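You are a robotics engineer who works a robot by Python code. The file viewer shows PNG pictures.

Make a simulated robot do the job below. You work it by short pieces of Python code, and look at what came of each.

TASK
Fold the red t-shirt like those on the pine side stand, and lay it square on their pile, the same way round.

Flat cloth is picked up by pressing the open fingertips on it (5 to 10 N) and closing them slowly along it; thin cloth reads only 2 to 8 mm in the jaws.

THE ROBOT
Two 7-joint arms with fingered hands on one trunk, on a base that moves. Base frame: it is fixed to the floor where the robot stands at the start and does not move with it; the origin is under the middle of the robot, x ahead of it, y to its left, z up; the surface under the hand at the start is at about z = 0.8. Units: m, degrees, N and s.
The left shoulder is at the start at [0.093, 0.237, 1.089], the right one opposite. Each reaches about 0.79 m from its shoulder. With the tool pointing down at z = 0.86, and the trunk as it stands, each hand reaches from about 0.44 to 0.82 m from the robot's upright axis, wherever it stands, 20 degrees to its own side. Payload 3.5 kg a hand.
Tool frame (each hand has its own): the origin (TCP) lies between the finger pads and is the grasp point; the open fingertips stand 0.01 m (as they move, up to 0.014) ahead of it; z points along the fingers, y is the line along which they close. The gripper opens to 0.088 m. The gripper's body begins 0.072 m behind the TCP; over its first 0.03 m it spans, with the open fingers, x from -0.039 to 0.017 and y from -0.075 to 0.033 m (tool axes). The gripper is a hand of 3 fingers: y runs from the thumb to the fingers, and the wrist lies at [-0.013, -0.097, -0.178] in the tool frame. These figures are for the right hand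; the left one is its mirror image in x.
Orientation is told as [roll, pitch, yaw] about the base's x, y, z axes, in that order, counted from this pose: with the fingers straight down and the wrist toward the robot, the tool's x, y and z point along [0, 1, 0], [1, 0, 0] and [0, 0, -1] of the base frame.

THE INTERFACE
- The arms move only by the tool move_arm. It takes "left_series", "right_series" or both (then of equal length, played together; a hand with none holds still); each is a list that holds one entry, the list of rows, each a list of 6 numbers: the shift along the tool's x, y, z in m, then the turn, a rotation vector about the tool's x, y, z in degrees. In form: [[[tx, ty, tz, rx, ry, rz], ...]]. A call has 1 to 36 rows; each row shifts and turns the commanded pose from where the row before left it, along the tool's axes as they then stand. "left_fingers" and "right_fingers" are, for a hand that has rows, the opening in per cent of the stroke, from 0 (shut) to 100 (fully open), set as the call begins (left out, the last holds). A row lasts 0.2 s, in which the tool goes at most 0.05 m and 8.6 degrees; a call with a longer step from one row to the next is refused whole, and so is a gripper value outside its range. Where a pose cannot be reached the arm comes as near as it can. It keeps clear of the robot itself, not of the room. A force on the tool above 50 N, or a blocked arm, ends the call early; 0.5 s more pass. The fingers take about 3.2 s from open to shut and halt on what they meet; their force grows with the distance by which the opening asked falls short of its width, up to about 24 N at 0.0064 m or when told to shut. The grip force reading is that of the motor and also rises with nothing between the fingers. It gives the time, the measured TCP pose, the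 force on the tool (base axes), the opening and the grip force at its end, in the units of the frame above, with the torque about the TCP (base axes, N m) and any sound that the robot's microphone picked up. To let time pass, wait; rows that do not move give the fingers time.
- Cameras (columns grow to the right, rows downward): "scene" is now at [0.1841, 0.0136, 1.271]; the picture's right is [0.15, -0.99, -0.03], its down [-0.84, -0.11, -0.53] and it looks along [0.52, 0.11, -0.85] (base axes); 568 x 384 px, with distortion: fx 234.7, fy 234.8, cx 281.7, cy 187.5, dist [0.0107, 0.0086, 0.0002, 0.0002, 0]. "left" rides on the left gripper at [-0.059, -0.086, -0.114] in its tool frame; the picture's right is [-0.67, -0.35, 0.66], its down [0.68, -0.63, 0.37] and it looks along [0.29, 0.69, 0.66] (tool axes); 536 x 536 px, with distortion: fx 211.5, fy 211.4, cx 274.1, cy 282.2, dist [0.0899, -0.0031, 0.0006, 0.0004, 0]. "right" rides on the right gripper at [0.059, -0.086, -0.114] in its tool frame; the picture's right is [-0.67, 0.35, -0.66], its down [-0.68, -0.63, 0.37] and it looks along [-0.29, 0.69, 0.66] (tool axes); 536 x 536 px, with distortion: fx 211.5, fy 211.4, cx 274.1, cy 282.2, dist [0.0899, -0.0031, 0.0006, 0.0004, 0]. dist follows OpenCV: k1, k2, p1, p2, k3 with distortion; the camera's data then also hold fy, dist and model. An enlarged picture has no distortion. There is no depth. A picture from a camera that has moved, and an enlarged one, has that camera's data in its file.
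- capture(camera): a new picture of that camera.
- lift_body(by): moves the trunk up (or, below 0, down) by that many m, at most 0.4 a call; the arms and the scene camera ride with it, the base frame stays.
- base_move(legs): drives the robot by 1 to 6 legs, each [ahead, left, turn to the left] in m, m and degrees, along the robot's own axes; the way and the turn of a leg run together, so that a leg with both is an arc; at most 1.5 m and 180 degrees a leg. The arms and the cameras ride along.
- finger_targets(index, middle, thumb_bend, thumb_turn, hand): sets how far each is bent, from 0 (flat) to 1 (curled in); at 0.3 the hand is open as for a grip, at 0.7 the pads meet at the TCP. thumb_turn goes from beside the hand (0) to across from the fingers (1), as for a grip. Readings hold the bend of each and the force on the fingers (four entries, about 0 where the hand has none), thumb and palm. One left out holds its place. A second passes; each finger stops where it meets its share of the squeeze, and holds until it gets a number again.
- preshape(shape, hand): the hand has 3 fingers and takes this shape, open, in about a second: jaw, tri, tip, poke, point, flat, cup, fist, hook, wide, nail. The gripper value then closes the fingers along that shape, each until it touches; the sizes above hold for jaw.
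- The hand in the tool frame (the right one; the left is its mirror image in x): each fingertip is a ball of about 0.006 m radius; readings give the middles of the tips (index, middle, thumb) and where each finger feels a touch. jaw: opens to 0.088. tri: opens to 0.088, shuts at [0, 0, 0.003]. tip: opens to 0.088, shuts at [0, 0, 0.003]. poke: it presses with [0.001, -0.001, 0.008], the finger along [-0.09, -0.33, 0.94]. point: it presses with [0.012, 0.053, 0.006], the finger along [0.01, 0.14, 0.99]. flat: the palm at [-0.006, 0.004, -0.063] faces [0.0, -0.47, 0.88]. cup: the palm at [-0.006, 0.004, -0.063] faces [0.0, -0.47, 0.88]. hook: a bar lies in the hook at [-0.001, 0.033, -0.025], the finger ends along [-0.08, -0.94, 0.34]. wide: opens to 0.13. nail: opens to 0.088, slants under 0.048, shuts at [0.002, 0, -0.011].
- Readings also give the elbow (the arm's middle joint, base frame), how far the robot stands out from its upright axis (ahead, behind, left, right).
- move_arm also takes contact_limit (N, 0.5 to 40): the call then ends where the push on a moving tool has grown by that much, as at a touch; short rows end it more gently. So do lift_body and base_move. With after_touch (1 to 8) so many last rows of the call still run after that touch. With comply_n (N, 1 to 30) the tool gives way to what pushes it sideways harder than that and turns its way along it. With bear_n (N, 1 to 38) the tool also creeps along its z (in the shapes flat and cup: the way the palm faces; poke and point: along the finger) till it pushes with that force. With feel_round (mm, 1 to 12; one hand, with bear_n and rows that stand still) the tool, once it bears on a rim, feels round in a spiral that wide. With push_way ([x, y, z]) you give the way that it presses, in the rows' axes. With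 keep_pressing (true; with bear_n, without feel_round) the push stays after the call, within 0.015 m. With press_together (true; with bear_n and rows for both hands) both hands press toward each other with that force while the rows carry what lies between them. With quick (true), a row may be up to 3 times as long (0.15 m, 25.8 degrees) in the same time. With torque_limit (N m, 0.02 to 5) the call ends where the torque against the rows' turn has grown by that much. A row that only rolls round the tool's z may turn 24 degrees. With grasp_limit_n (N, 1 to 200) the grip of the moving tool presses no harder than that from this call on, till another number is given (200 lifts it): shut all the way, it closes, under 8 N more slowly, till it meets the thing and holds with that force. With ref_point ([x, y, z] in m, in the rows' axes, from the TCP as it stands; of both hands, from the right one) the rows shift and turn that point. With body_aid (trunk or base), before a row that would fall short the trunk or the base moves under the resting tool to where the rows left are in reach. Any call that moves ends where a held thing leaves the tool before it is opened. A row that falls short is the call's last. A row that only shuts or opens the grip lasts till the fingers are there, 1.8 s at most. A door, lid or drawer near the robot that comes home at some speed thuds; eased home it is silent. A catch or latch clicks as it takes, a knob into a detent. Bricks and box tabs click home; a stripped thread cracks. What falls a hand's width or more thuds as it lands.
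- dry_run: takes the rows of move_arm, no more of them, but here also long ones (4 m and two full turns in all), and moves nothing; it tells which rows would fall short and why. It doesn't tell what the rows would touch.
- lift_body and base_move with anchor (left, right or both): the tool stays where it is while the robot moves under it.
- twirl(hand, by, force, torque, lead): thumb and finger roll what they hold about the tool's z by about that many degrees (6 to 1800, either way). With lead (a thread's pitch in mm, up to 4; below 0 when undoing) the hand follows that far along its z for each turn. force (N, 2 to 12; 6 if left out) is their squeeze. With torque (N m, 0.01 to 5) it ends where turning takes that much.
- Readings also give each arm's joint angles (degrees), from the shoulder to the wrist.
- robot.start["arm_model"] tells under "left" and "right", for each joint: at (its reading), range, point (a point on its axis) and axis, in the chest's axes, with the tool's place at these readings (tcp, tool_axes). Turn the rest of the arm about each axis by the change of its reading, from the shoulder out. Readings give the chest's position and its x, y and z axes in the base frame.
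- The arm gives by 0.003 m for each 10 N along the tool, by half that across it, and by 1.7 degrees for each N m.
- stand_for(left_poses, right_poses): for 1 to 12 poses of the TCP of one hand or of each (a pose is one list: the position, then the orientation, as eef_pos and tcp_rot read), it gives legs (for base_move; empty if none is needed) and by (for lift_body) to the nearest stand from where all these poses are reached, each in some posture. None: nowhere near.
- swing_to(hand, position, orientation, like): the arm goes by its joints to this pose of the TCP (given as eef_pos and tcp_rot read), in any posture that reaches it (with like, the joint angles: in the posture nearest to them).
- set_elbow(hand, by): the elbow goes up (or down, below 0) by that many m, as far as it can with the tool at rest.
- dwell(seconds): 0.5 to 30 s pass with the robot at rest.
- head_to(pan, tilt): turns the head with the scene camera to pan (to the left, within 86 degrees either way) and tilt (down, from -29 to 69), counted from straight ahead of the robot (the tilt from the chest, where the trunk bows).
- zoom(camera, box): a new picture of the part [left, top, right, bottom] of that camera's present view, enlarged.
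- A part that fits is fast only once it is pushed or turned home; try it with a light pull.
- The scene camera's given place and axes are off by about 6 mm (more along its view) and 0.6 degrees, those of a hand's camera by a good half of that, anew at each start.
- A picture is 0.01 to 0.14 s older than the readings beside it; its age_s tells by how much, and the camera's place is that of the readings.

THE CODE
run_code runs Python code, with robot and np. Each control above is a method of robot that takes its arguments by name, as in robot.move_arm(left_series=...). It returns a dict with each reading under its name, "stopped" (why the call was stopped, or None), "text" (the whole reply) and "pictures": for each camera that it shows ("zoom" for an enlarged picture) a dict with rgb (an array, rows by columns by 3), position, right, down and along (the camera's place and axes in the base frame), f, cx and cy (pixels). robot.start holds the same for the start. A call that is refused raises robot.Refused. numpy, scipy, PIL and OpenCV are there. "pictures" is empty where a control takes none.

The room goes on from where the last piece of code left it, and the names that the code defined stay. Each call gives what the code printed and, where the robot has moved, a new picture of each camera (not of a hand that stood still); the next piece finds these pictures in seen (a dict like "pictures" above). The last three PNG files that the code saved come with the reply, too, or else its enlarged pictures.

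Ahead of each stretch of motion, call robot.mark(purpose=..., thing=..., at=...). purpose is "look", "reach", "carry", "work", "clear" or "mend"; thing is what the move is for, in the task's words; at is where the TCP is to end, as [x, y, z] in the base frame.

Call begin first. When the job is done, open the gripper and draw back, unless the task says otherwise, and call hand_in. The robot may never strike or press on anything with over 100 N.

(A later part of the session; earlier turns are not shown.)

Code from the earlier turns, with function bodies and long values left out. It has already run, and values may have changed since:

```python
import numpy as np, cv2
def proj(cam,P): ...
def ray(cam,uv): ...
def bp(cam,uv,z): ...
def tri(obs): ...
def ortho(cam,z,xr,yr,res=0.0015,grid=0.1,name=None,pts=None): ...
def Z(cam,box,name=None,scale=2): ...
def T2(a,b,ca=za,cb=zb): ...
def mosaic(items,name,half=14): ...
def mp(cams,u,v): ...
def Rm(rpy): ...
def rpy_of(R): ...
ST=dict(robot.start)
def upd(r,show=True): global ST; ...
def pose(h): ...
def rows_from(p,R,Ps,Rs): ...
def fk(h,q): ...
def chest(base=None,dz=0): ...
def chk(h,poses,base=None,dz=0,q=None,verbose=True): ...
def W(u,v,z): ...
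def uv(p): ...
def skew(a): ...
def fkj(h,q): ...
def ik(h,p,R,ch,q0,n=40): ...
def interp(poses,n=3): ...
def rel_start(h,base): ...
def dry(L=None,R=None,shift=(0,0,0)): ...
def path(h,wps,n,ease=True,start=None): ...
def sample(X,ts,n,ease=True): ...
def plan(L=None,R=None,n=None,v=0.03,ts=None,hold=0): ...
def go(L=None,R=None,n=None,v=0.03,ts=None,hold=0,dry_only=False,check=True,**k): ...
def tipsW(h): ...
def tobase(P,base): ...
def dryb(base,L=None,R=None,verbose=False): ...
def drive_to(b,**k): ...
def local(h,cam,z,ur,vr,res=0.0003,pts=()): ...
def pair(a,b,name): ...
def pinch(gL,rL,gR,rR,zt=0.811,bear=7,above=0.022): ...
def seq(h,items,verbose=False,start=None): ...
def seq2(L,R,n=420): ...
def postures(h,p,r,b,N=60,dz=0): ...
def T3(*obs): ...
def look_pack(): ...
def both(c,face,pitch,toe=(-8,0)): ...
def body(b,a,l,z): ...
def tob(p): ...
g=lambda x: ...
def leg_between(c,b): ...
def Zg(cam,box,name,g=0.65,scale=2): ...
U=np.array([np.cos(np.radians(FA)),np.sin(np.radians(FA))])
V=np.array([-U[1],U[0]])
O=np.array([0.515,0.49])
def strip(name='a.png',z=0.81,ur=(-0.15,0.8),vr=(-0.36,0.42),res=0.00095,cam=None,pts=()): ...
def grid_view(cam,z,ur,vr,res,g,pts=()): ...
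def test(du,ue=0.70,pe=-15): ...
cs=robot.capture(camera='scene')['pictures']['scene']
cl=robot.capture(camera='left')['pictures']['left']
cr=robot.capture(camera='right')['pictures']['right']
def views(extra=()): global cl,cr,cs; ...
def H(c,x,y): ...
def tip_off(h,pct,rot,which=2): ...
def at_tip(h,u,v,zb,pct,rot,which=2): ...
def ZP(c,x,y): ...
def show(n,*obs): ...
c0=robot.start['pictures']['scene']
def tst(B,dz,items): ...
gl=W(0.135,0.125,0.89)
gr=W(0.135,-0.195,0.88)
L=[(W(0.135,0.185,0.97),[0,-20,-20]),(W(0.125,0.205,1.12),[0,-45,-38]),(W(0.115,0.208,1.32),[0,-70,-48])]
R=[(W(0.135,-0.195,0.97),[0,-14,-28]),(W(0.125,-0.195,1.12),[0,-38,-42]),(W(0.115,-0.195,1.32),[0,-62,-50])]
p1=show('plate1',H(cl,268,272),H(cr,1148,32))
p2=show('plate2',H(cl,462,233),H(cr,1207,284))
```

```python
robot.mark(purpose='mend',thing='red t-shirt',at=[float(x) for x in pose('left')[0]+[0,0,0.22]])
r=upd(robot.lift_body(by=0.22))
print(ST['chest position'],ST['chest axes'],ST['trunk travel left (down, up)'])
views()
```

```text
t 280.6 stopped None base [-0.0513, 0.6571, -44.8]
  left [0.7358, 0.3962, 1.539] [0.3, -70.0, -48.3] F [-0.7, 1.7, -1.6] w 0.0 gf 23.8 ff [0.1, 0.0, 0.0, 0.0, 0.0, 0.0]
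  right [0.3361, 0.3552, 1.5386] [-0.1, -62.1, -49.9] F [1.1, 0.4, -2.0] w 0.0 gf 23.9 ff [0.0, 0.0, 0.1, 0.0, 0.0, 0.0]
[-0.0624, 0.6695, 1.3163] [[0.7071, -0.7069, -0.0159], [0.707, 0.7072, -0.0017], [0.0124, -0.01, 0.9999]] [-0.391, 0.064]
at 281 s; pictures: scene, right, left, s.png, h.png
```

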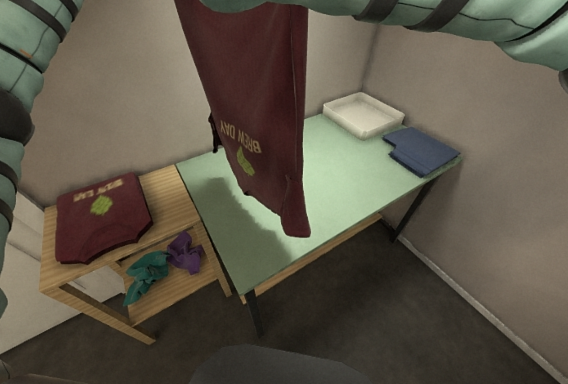

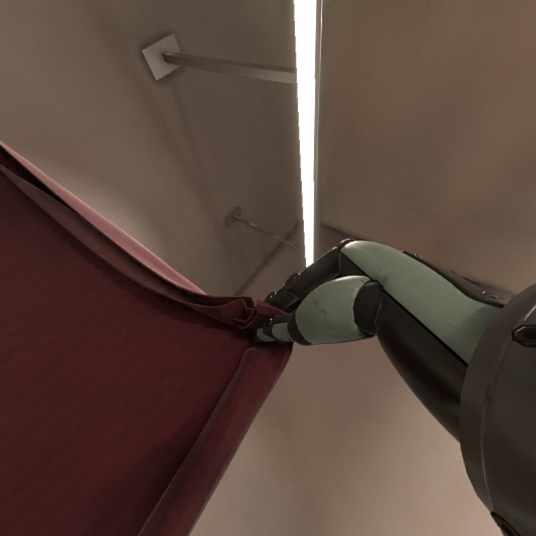

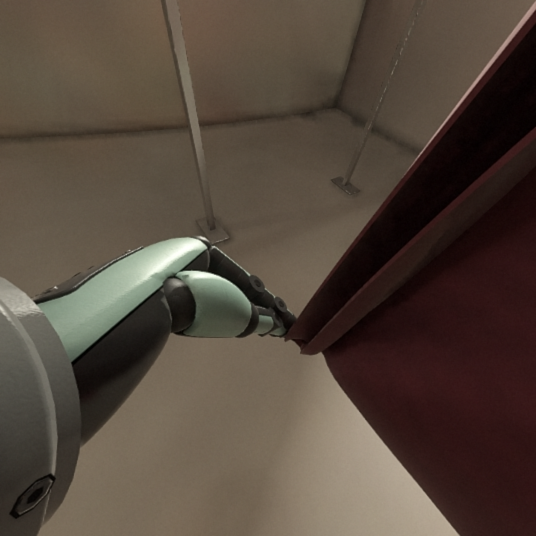

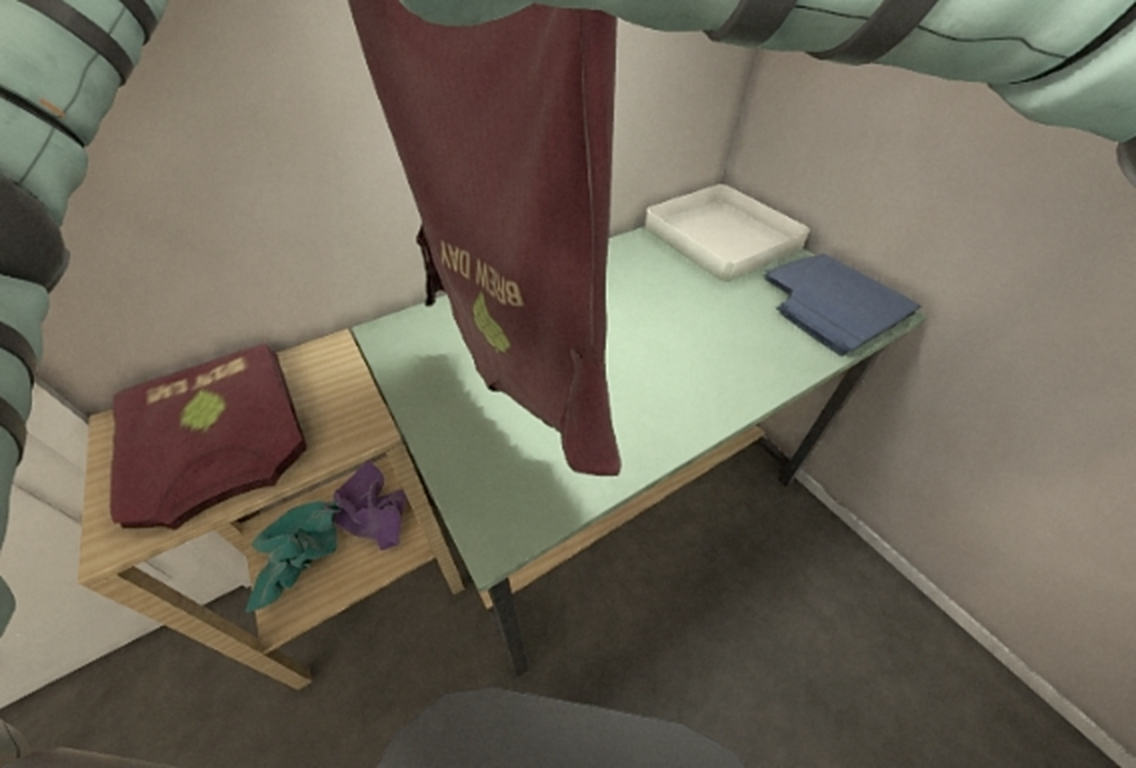

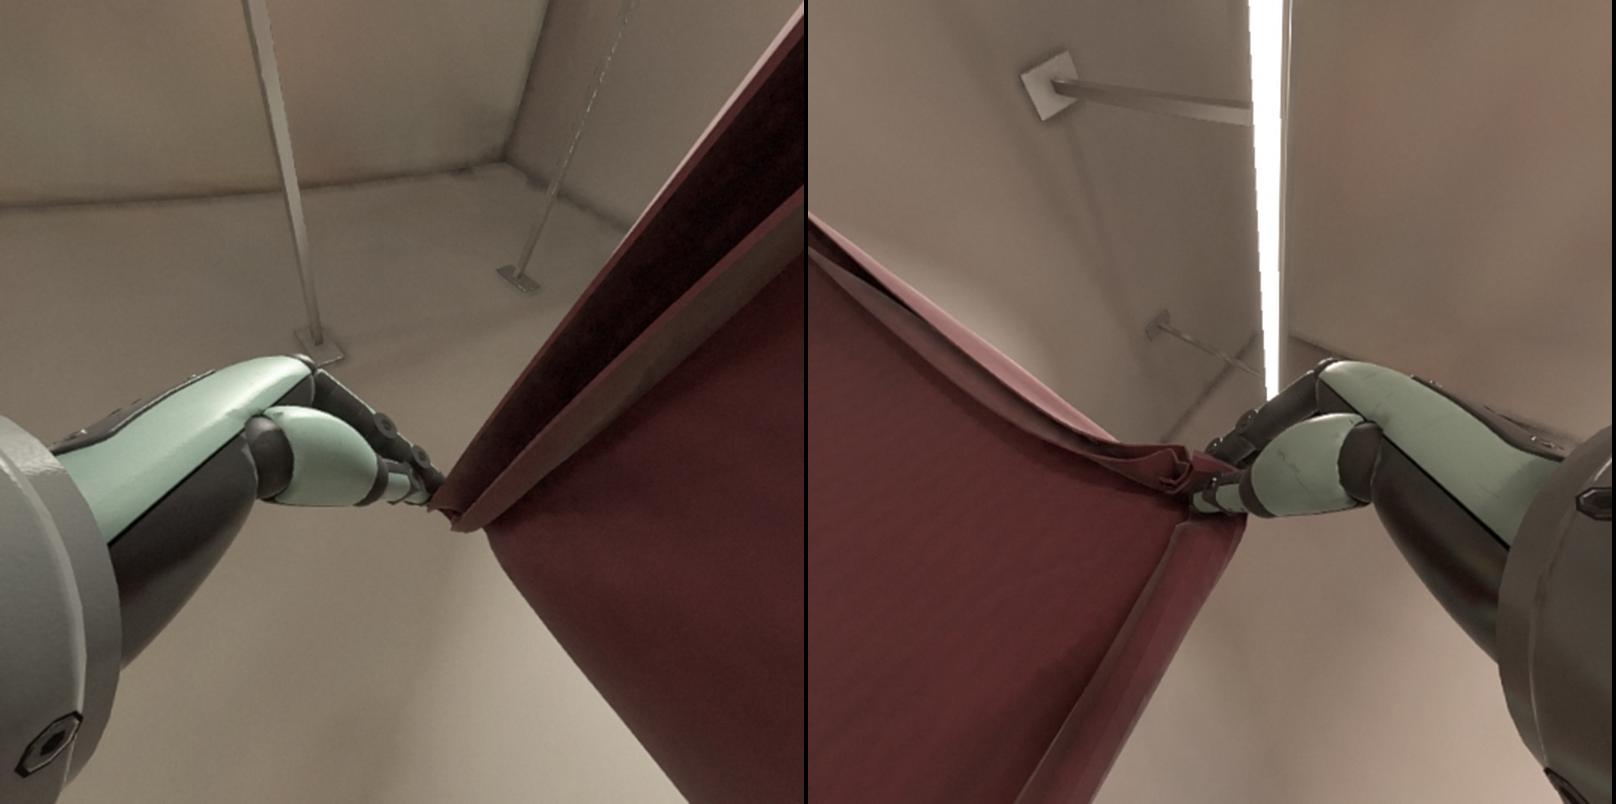

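```python
zs=Zg('scene',[160,90,360,270],'z1.png',g=0.55,scale=2)
def onU(c,px,u):
    d=ray(c,(px[0]/2,px[1]/2));U3=np.r_[U,0];t=(u-(c['position'][:2]-O)@U)/(d@U3);p=c['position']+t*d;return uv(p).tolist(),round(float(p[2]),3)
for n,px in (('near tip',(618,474)),('near tip2',(572,470)),('armpit',(575,350)),('neck',(490,388)),('far sleeve top',(420,228)),('far sleeve tip',(428,305)),('hop',(492,325)),('B',(520,298)),('Y',(441,252))): print(n,onU(cs,px,0.115))
```

```text
near tip ([0.115, -0.277], 0.972)
near tip2 ([0.115, -0.188], 0.875)
armpit ([0.115, -0.188], 1.139)
neck ([0.115, 0.031], 0.889)
far sleeve top ([0.115, 0.163], 1.15)
far sleeve tip ([0.115, 0.211], 0.972)
hop ([0.115, -0.008], 1.063)
B ([0.115, -0.086], 1.157)
Y ([0.115, 0.109], 1.133)
at 282 s; pictures: z1.png
```

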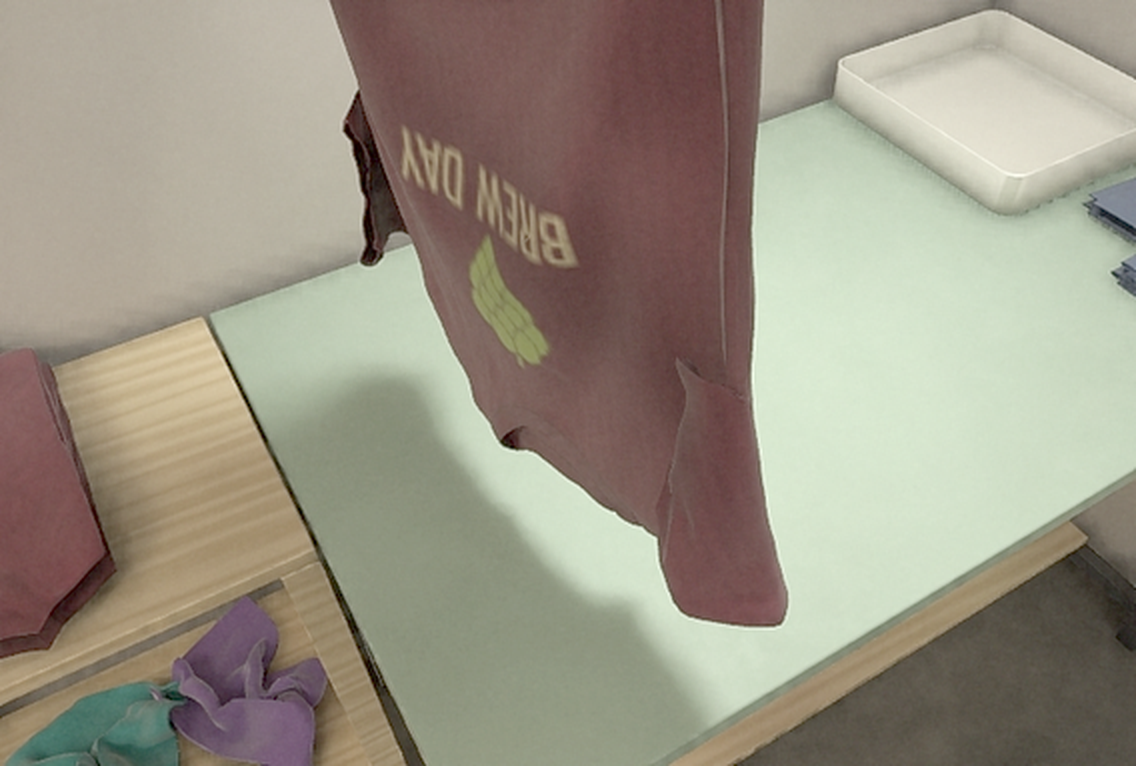

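```python
B=list(ST['robot x, y, heading'])
for u in (0.115,0.05,0.0):
  for z in (1.52,):
    for rl,rr in (([0,-35,-25],[0,-25,-30]),([0,-25,-10],[0,-10,-15]),([20,-30,-10],[20,-15,-15]),([35,-30,-5],[35,-15,-10])):
        print(u,z,rl,rr,seq2([(B,W(u,0.215,z),rl)],[(B,W(u,-0.195,z),rr)],n=200))
print(Rm([20,0,0])[:,2])
```

```text
0.115 1.52 [0, -35, -25] [0, -25, -30] left hand would fall short: row 1 (row 1: the arm is stretched; short by 0.002 m and 3.0 degrees; the last pose is in reach with the trunk moved by 0.05 m; with body_aid the robot looks for a place fr
0.115 1.52 [0, -25, -10] [0, -10, -15] left hand would fall short: row 1 (row 1: the arm is stretched; short by 0.006 m and 19.0 degrees; no clear posture reaches the last pose from here; it does with the base 0.2 m ahead and 0.0 to the le
0.115 1.52 [20, -30, -10] [20, -15, -15] left hand would fall short: row 1 (row 1: the arm is stretched; short by 0.007 m and 23.0 degrees; no clear posture reaches the last pose from here; it does with the base 0.2 m ahead and 0.0 to the le
0.115 1.52 [35, -30, -5] [35, -15, -10] left hand would fall short: row 1 (row 1: the arm is stretched; short by 0.009 m and 35.0 degrees; no clear posture reaches the last pose from here; it does with the base 0.2 m ahead and 0.0 to the le
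0.05 1.52 [0, -35, -25] [0, -25, -30] every row is in reach
0.05 1.52 [0, -25, -10] [0, -10, -15] left hand would fall short: row 1 (row 1: the arm is stretched; short by 0.005 m and 5.0 degrees; the last pose is in reach with the trunk moved by 0.05 m; with body_aid the robot looks for a place fr
0.05 1.52 [20, -30, -10] [20, -15, -15] left hand would fall short: row 1 (row 1: the arm is stretched; short by 0.008 m and 9.0 degrees; no clear posture reaches the last pose from here; it does with the base 0.1 m ahead and 0.0 to the lef
0.05 1.52 [35, -30, -5] [35, -15, -10] left hand would fall short: row 1 (row 1: the arm is stretched; short by 0.018 m and 23.0 degrees; no clear posture reaches the last pose from here; it does with the base 0.2 m ahead and 0.0 to the le
0.0 1.52 [0, -35, -25] [0, -25, -30] every row is in reach
0.0 1.52 [0, -25, -10] [0, -10, -15] every row is in reach
0.0 1.52 [20, -30, -10] [20, -15, -15] every row is in reach
0.0 1.52 [35, -30, -5] [35, -15, -10] left hand would fall short: row 1 (row 1: the arm is stretched; short by 0.011 m and 9.0 degrees; no clear posture reaches the last pose from here; it does with the base 0.1 m ahead and 0.0 to the lef
[ 0.          0.34202014 -0.93969262]
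at 282 s; pictures: scene
```

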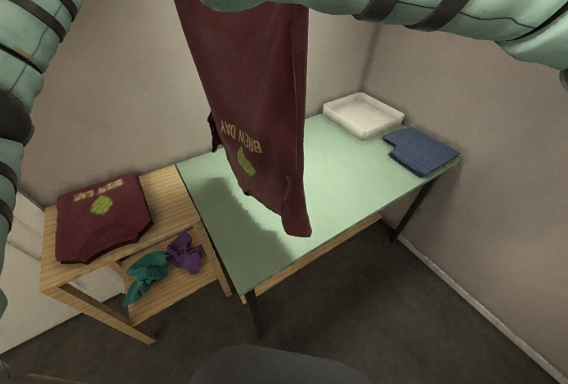

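```python
rl=[8,-33,-16];rr=[18,-15,-16]
gl=W(0.015,0.215,1.53);gr=W(0.015,-0.198,1.53)
robot.mark(purpose='mend',thing='red t-shirt',at=[float(x) for x in gl])
r=go(L=[(gl,rl)],R=[(gr,rr)],v=0.02)
views()
zs=Zg('scene',[110,90,310,270],'z1.png',g=0.55,scale=2)
print(ST['left_elbow'],ST['right_elbow'],ST['stands out'])
```

```text
t 285.0 stopped None base [-0.0513, 0.6571, -44.8]
  left [0.7282, 0.4978, 1.5312] [8.2, -33.1, -16.3] F [-0.7, 0.0, -1.9] w 0.0 gf 23.9 ff [0.1, 0.1, 0.0, 0.1, 0.1, 0.1]
  right [0.3181, 0.4546, 1.5318] [18.2, -14.9, -16.3] F [-0.5, -0.8, -1.4] w 0.0 gf 24.4 ff [0.0, 0.0, 0.0, 0.1, 0.0, 0.0]
[0.41, 0.705, 1.442] [0.006, 0.281, 1.48] [0.68, 0.25, 0.46, 0.3]
at 286 s; pictures: scene, right, left, s.png, h.png, z1.png
```

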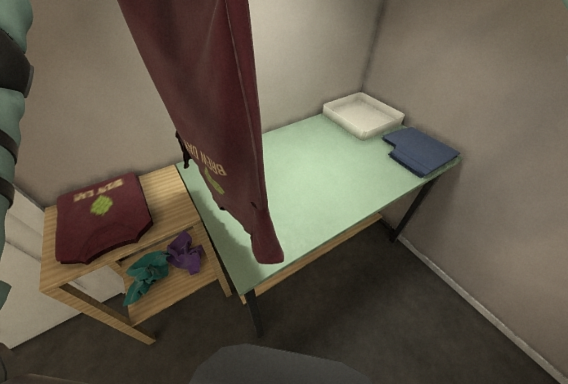

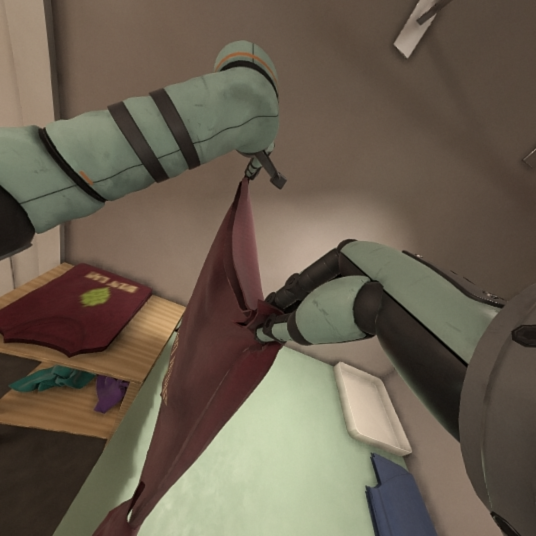

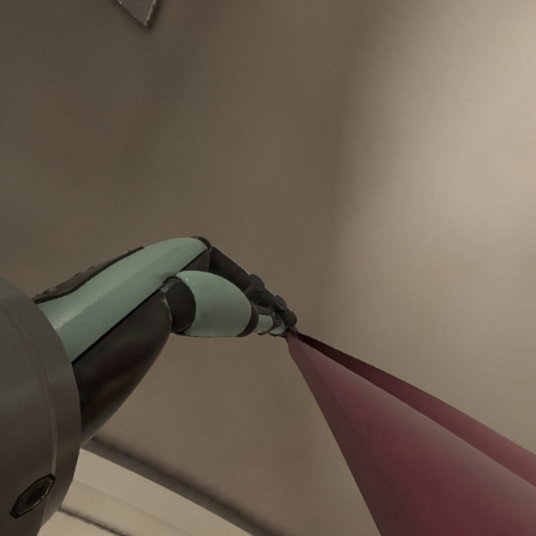

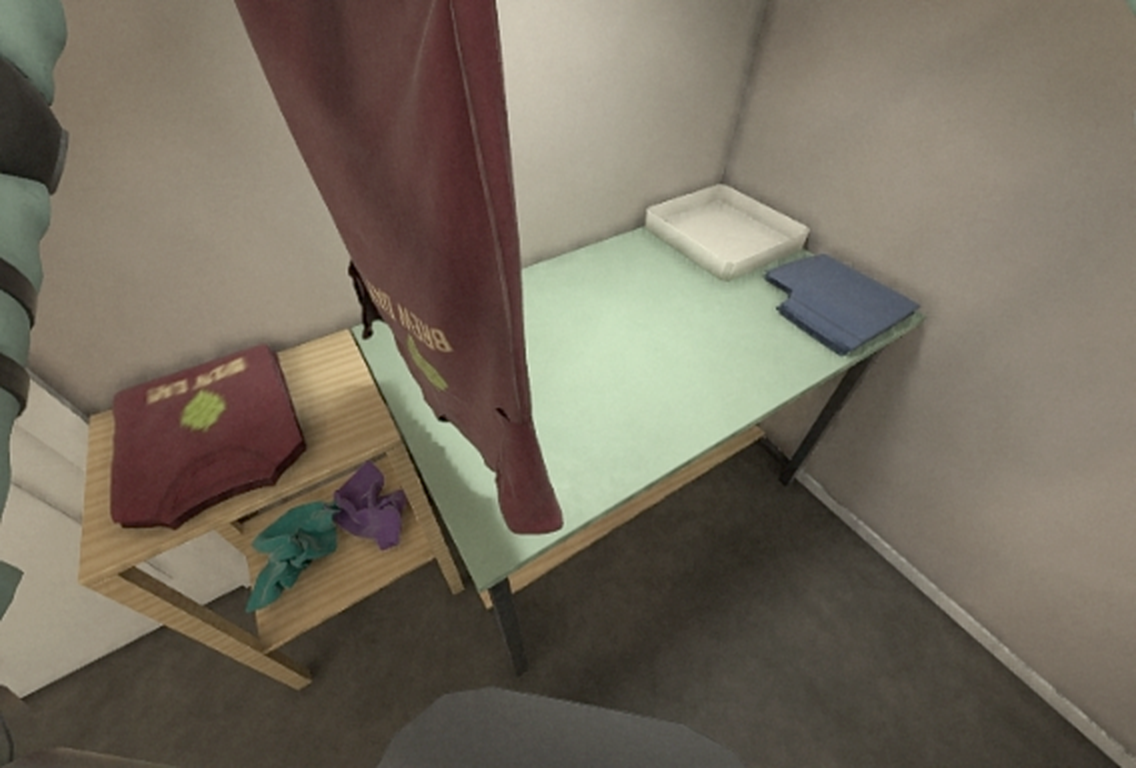

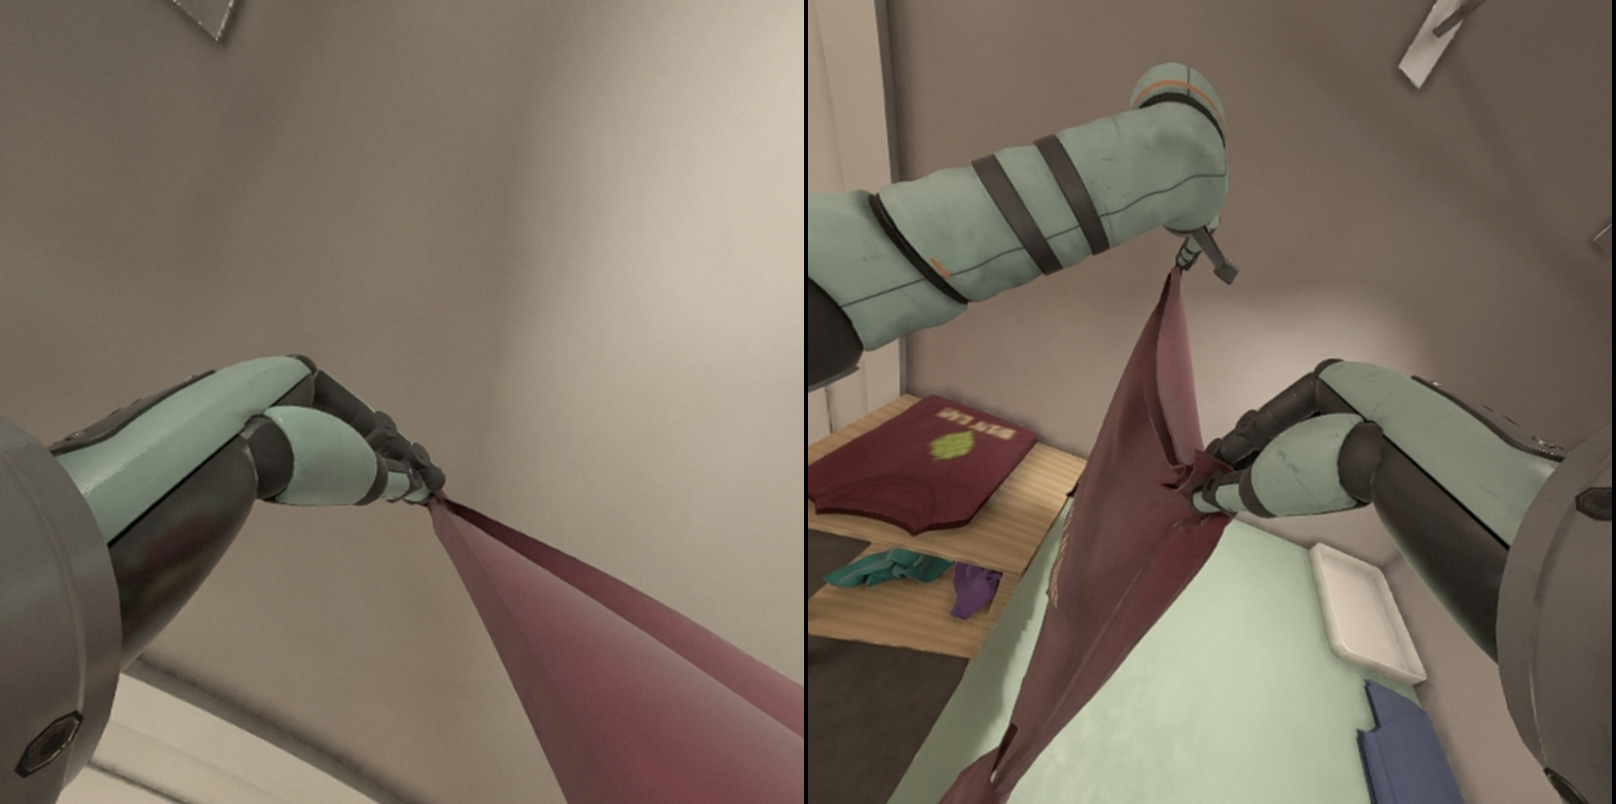

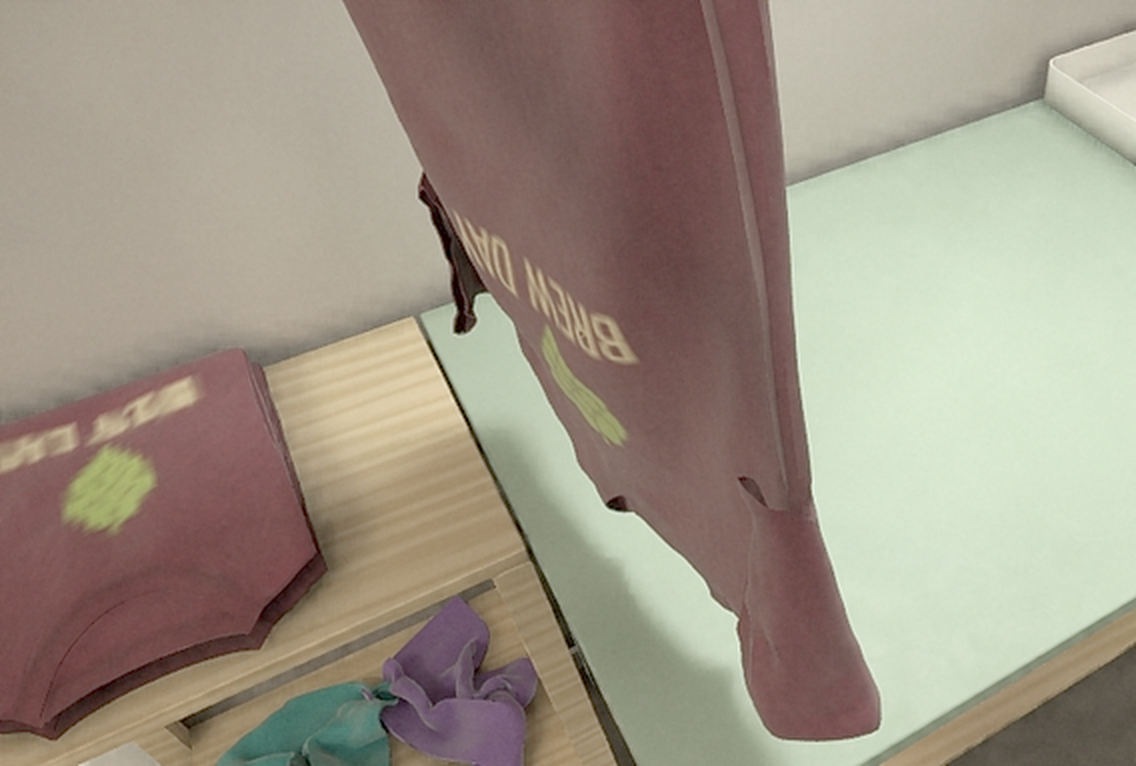

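```python
cp=dict(cs);cp['position']=cs['position']-np.r_[0.100*U-0.001*V,0.0075]
for n,a,b in (('near bottom outer',(618,472),(562,526)),('near bottom inner',(572,468),(508,528)),('near cuff upper',(575,350),(497,409)),('near armpit',(604,370),(528,423)),('far cuff upper',(421,227),(351,262)),('far cuff lower',(428,305),(367,337)),('neck',(491,389),(442,420)),('hop end',(503,353),(444,390)),('B',(522,303),(452,350))):
    show(n,(cp,(a[0]/2,a[1]/2)),(cs,(b[0]/2,b[1]/2)))
show('near cuff upper',(cs,(497/2,409/2)),H(cr,1014,724))
zr=Zg('right',[40,400,176,536],'z2.png',g=0.55,scale=2)
```

```text
near bottom outer [ 0.005 -0.286] 0.989 [[0.6, 0.6], [-0.6, -0.7]]
near bottom inner [-0.055 -0.263] 1.034 [[0.8, 0.9], [-0.9, -1.0]]
near cuff upper [-0.027 -0.233] 1.189 [[0.5, 0.7], [-0.6, -0.8]]
near armpit [-0.005 -0.252] 1.163 [[-0.4, -0.5], [0.4, 0.6]]
far cuff upper [-0.025  0.066] 1.199 [[0.2, 0.4], [-0.3, -0.4]]
far cuff lower [-0.038  0.083] 1.07 [[-0.2, -0.2], [0.2, 0.3]]
neck [0.01 0.02] 0.894 [[-0.2, -0.3], [0.2, 0.4]]
hop end [-0.001 -0.053] 1.042 [[-0.1, -0.2], [0.1, 0.2]]
B [-0.007 -0.122] 1.173 [[0.5, 0.8], [-0.6, -0.8]]
near cuff upper [ 0.001 -0.195] 1.13 [[2.3, -0.4], [-2.5, -2.2]]
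at 287 s; pictures: z2.png
```

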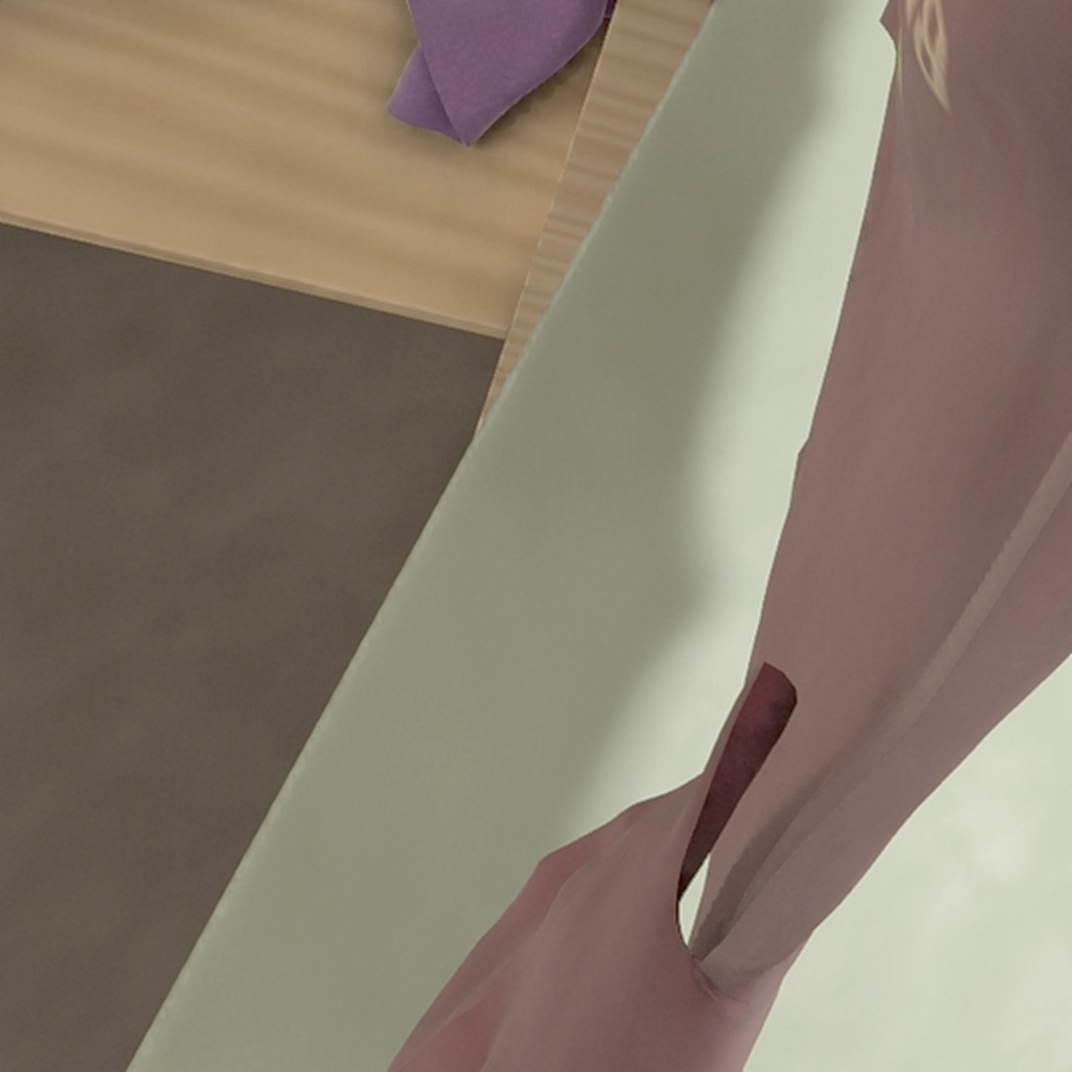

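```python
B=list(ST['robot x, y, heading']);ub=uv(B)[0];print('base uv',uv(B))
dz=0.22
def rel(ur,vl,vr,z,rl,rr): return (B,W(ub+ur,vl,z),rl),(B,W(ub+ur,vr,z),rr)
it=[rel(0.175,0.222,-0.188,1.385,[5,-28,-16],[10,-12,-20]),rel(0.23,0.228,-0.182,1.02+dz,[0,-20,-16],[0,-8,-25]),rel(0.17,0.235,-0.175,0.83+dz,[0,-15,-12],[0,-3,-25])]
print(seq2([a for a,b in it],[b for a,b in it]))
robot.mark(purpose='mend',thing='red t-shirt',at=[float(x) for x in W(0.76,0.215,1.53)])
r=drive_to([B[0]+0.745*U[0],B[1]+0.745*U[1],B[2]])
print(uv(pose('left')[0]),uv(pose('right')[0]),ST['right_elbow'])
views()
```

```text
base uv [-0.225 -0.546]
every row is in reach
leg [ 0.577 -0.471  0.   ]
t 294.2 stopped stopped in leg 1: the robot was blocked (no touch is felt but through what it carries); the commanded pose is now the measured one base [0.0254, -0.0303, -44.8]
  left [0.806, -0.1823, 1.5311] [8.2, -33.2, -16.0] F [-0.6, 0.3, 0.0] w 0.0 gf 24.1 ff [0.0, 0.1, 0.1, 0.1, 0.0, 0.0]
  right [0.3967, -0.2284, 1.5309] [18.2, -15.0, -16.0] F [-1.0, 1.0, -0.2] w 0.0 gf 24.4 ff [0.0, 0.0, 0.0, 0.1, 0.0, 0.1]
[0.699 0.219] [ 0.702 -0.193] [0.085, -0.404, 1.48]
at 294 s; pictures: scene, right, left, s.png, h.png
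```

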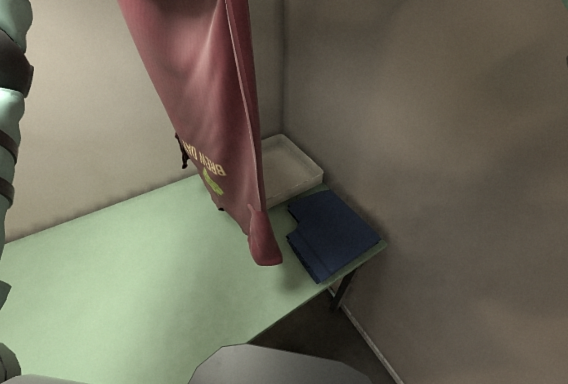

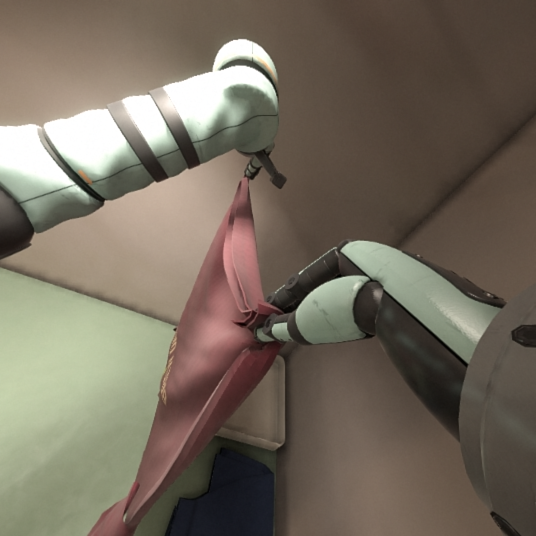

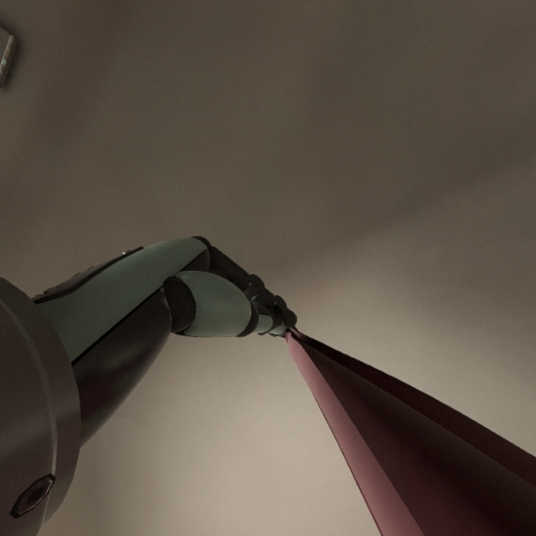

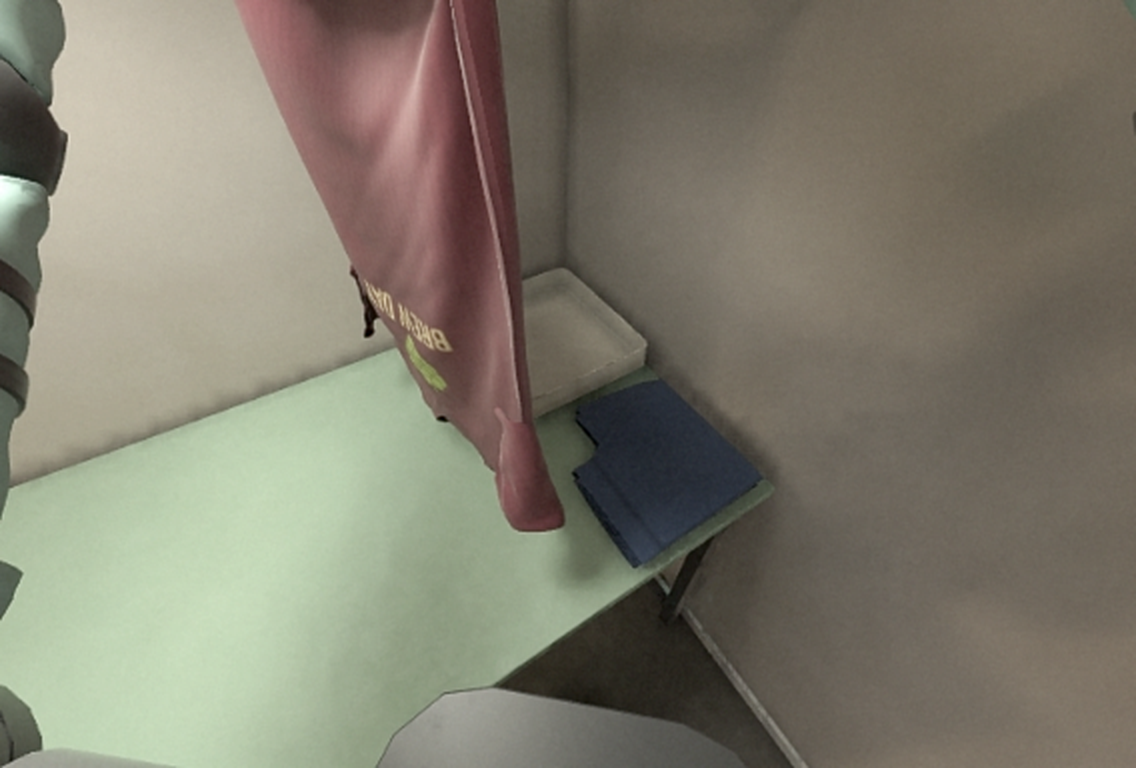

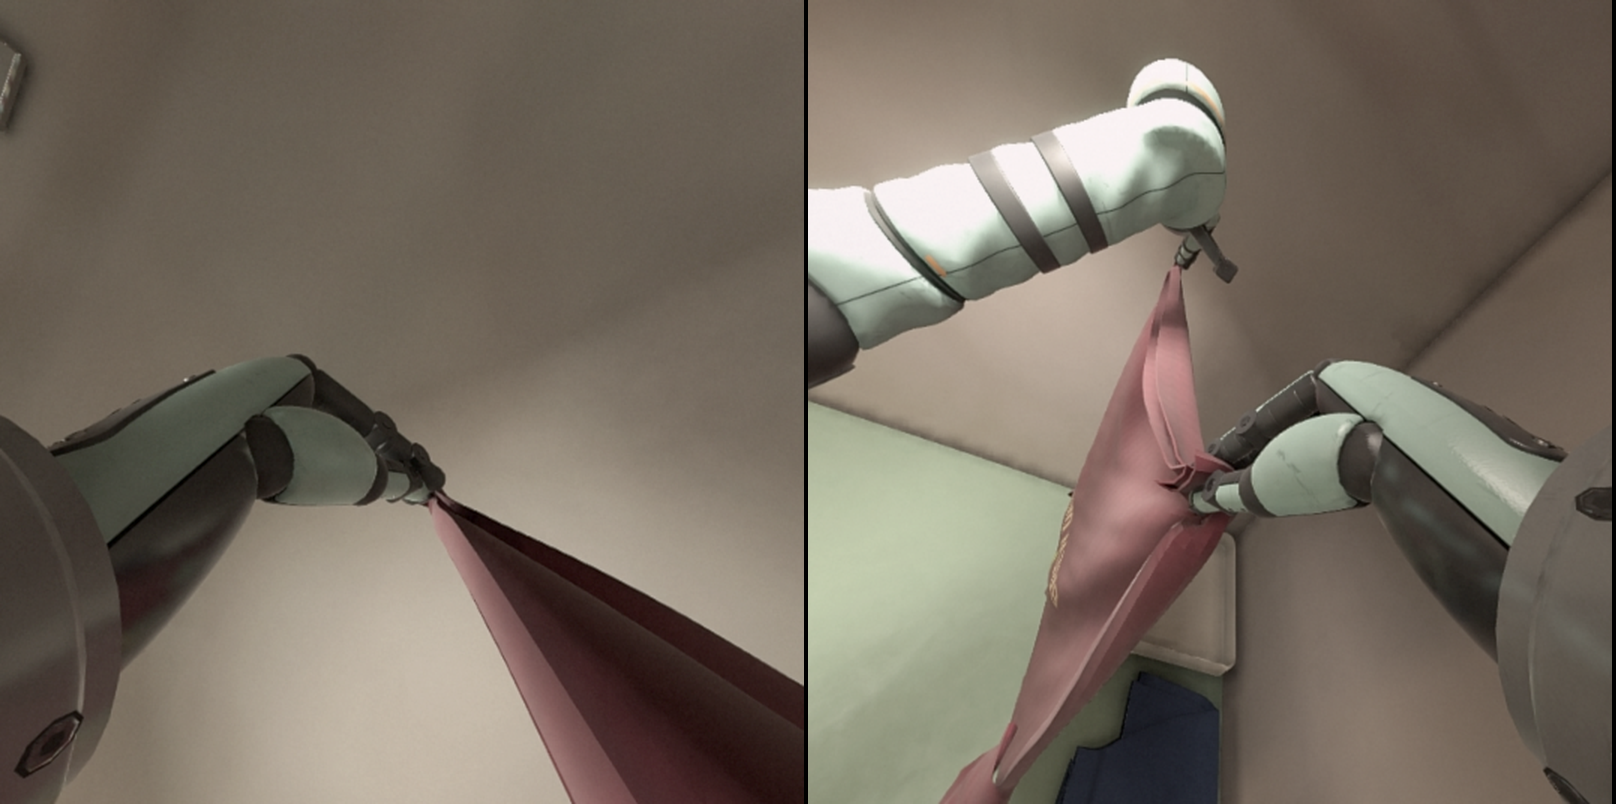

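```python
print(r['text'][:1500])
a=grid_view(cs,0.802,(0.2,1.15),(-0.6,0.45),0.0014,.05);b=grid_view(c0,0.802,(0.2,1.15),(-0.6,0.45),0.0014,.05)
pair(a,b,'a.png')
print(ST['stands out'],ST['chest position'])
```

```text
t: 294.2
left_eef_pos: [0.806, -0.1823, 1.5311]
left_tcp_rot: [8.2, -33.2, -16.0]
left_ft_force: [-0.6, 0.3, 0.0]
left_torque: [0.22, 0.06, -0.11]
left_grip_width: 0.0
left_grip_force: 24.1
left_shape: jaw
left_bend: [0.72, 0.7, 0.7, 1.0]
left_finger forces: [0.0, 0.1, 0.1, 0.1, 0.0, 0.0]
left_fingertips: [[-0.0049, -0.0021, 0.0018], [0.0086, 0.0031, 0.0043], [0.0037, -0.0006, 0.0021]]
left_joint angles: [98.8, 51.1, -34.0, 45.9, 48.1, -91.5, 53.8]
left_elbow: [0.487, 0.023, 1.442]
right_eef_pos: [0.3967, -0.2284, 1.5309]
right_tcp_rot: [18.2, -15.0, -16.0]
right_ft_force: [-1.0, 1.0, -0.2]
right_torque: [-0.08, -0.15, -0.07]
right_grip_width: 0.0
right_grip_force: 24.4
right_shape: jaw
right_bend: [0.68, 0.68, 0.7, 1.0]
right_finger forces: [0.0, 0.0, 0.0, 0.1, 0.0, 0.1]
right_fingertips: [[0.0049, 0.0051, 0.0042], [-0.0077, 0.007, 0.0049], [-0.001, -0.0062, 0.0036]]
right_joint angles: [112.5, 26.9, -36.6, 81.9, 108.3, -104.9, 90.8]
right_elbow: [0.085, -0.404, 1.48]
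the trunk leant on something, up to 15 N
trunk travel left (down, up): [-0.39, 0.064]
robot x, y, heading: [0.0254, -0.0303, -44.8]
stands out: [0.68, 0.25, 0.46, 0.3]
chest position: [0.0136, -0.0152, 1.3163]
chest axes: [[0.7105, -0.7035, -0.0152], [0.7036, 0.7106, -0.0012], [0.0116, -0.0099, 0.9999]]
head pan, tilt: [8.9, 45.8]
stops so far: 2
stopped in leg 1: the robot was blocked (no touch is felt but through what it carries); the commanded pose is now the measured one
[0.68, 0.25, 0.46, 0.3] [0.0136, -0.0152, 1.3163]
at 294 s; pictures: a.png
```

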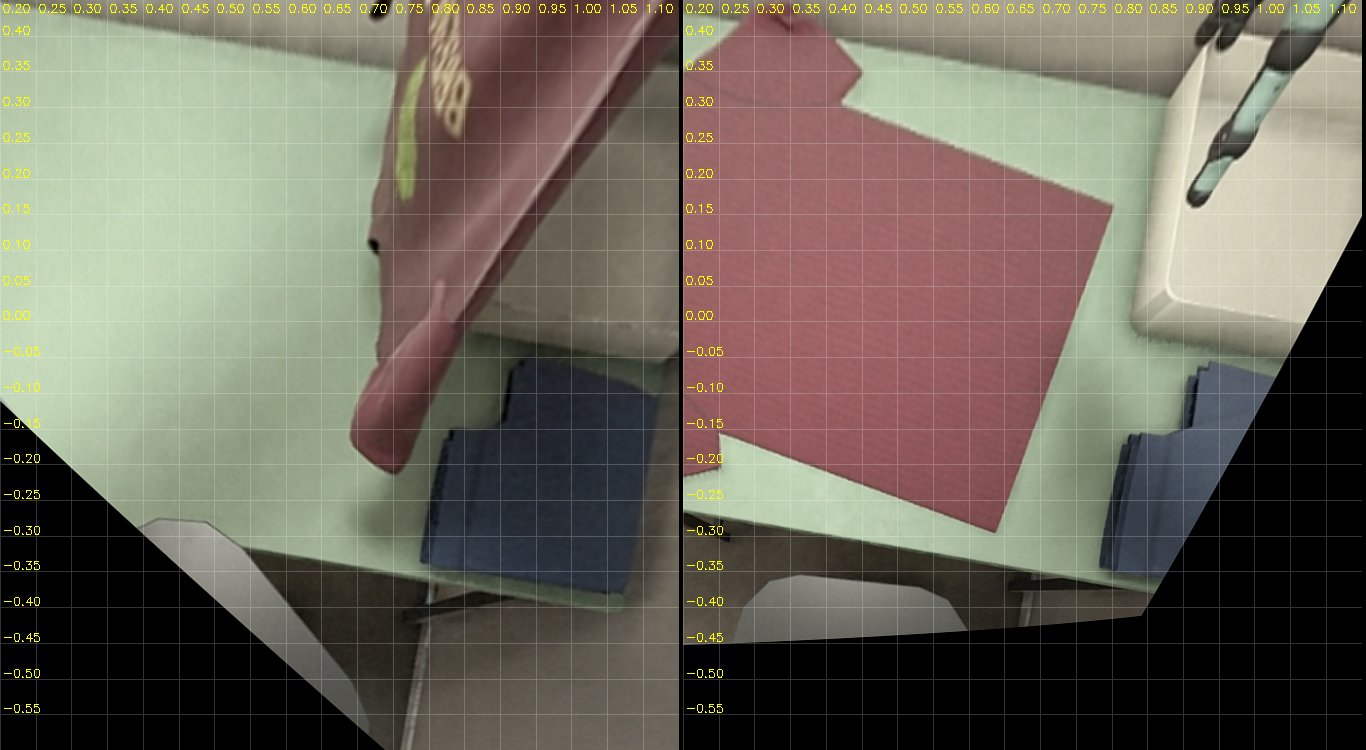

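```python
_upd=upd
def upd(r,show=True):
    _upd(r,show)
    for l in r.get('text','').split('\n'):
        if ':' not in l.split(' ')[0] and not any(l.startswith(k) for k in ('left_','right_','trunk travel','robot x','stands out','chest ','head pan','stops so far')) and l.strip(): print('  >>',l[:200])
    return r
L=[(W(0.745,0.22,1.50),[5,-38,-24]),(W(0.735,0.222,1.445),[5,-34,-22]),(W(0.675,0.225,1.385),[5,-28,-16])]
R=[(W(0.745,-0.191,1.50),[14,-16,-20]),(W(0.735,-0.189,1.445),[12,-14,-21]),(W(0.675,-0.186,1.385),[10,-12,-20])]
robot.mark(purpose='mend',thing='red t-shirt',at=[float(x) for x in W(0.07,0.23,0.83)])
r=go(L=L,R=R,v=0.012)
if r:
    B=list(ST['robot x, y, heading']);r=drive_to([B[0]-0.13*U[0]-0.006*V[0],B[1]-0.13*U[1]-0.006*V[1],B[2]])
    print(uv(pose('left')[0]),uv(pose('right')[0]))
    views()
```

```text
t 299.0 stopped None base [0.0254, -0.0303, -44.8]
  left [0.8084, -0.1584, 1.3852] [4.9, -28.0, -15.9] F [1.2, -0.3, -1.0] w 0.0 gf 23.6 ff [0.1, 0.0, 0.1, 0.0, 0.0, 0.0]
  right [0.4008, -0.2011, 1.3847] [9.8, -12.0, -20.1] F [-1.2, -0.3, -2.0] w 0.0 gf 24.1 ff [0.0, 0.1, 0.0, 0.0, 0.1, 0.0]
  >> left joints allow a turn about the tool's z of: [80.0, -70.0]
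  >> right joints allow a turn about the tool's z of: [80.0, -130.0]
leg [-0.105  0.078  0.   ]
t 300.8 stopped None base [0.0118, 0.0956, -44.4]
  left [0.7876, -0.0238, 1.3857] [4.7, -28.1, -15.6] F [0.4, -0.4, -0.7] w 0.0 gf 23.8 ff [0.0, 0.1, 0.0, 0.1, 0.0, 0.0]
  right [0.3806, -0.0676, 1.3856] [9.5, -12.1, -19.8] F [-1.0, 0.7, -1.7] w 0.0 gf 23.6 ff [0.1, 0.0, 0.1, 0.0, 0.0, 0.1]
[0.539 0.217] [ 0.54  -0.192]
at 301 s; pictures: scene, right, left, s.png, h.png
```

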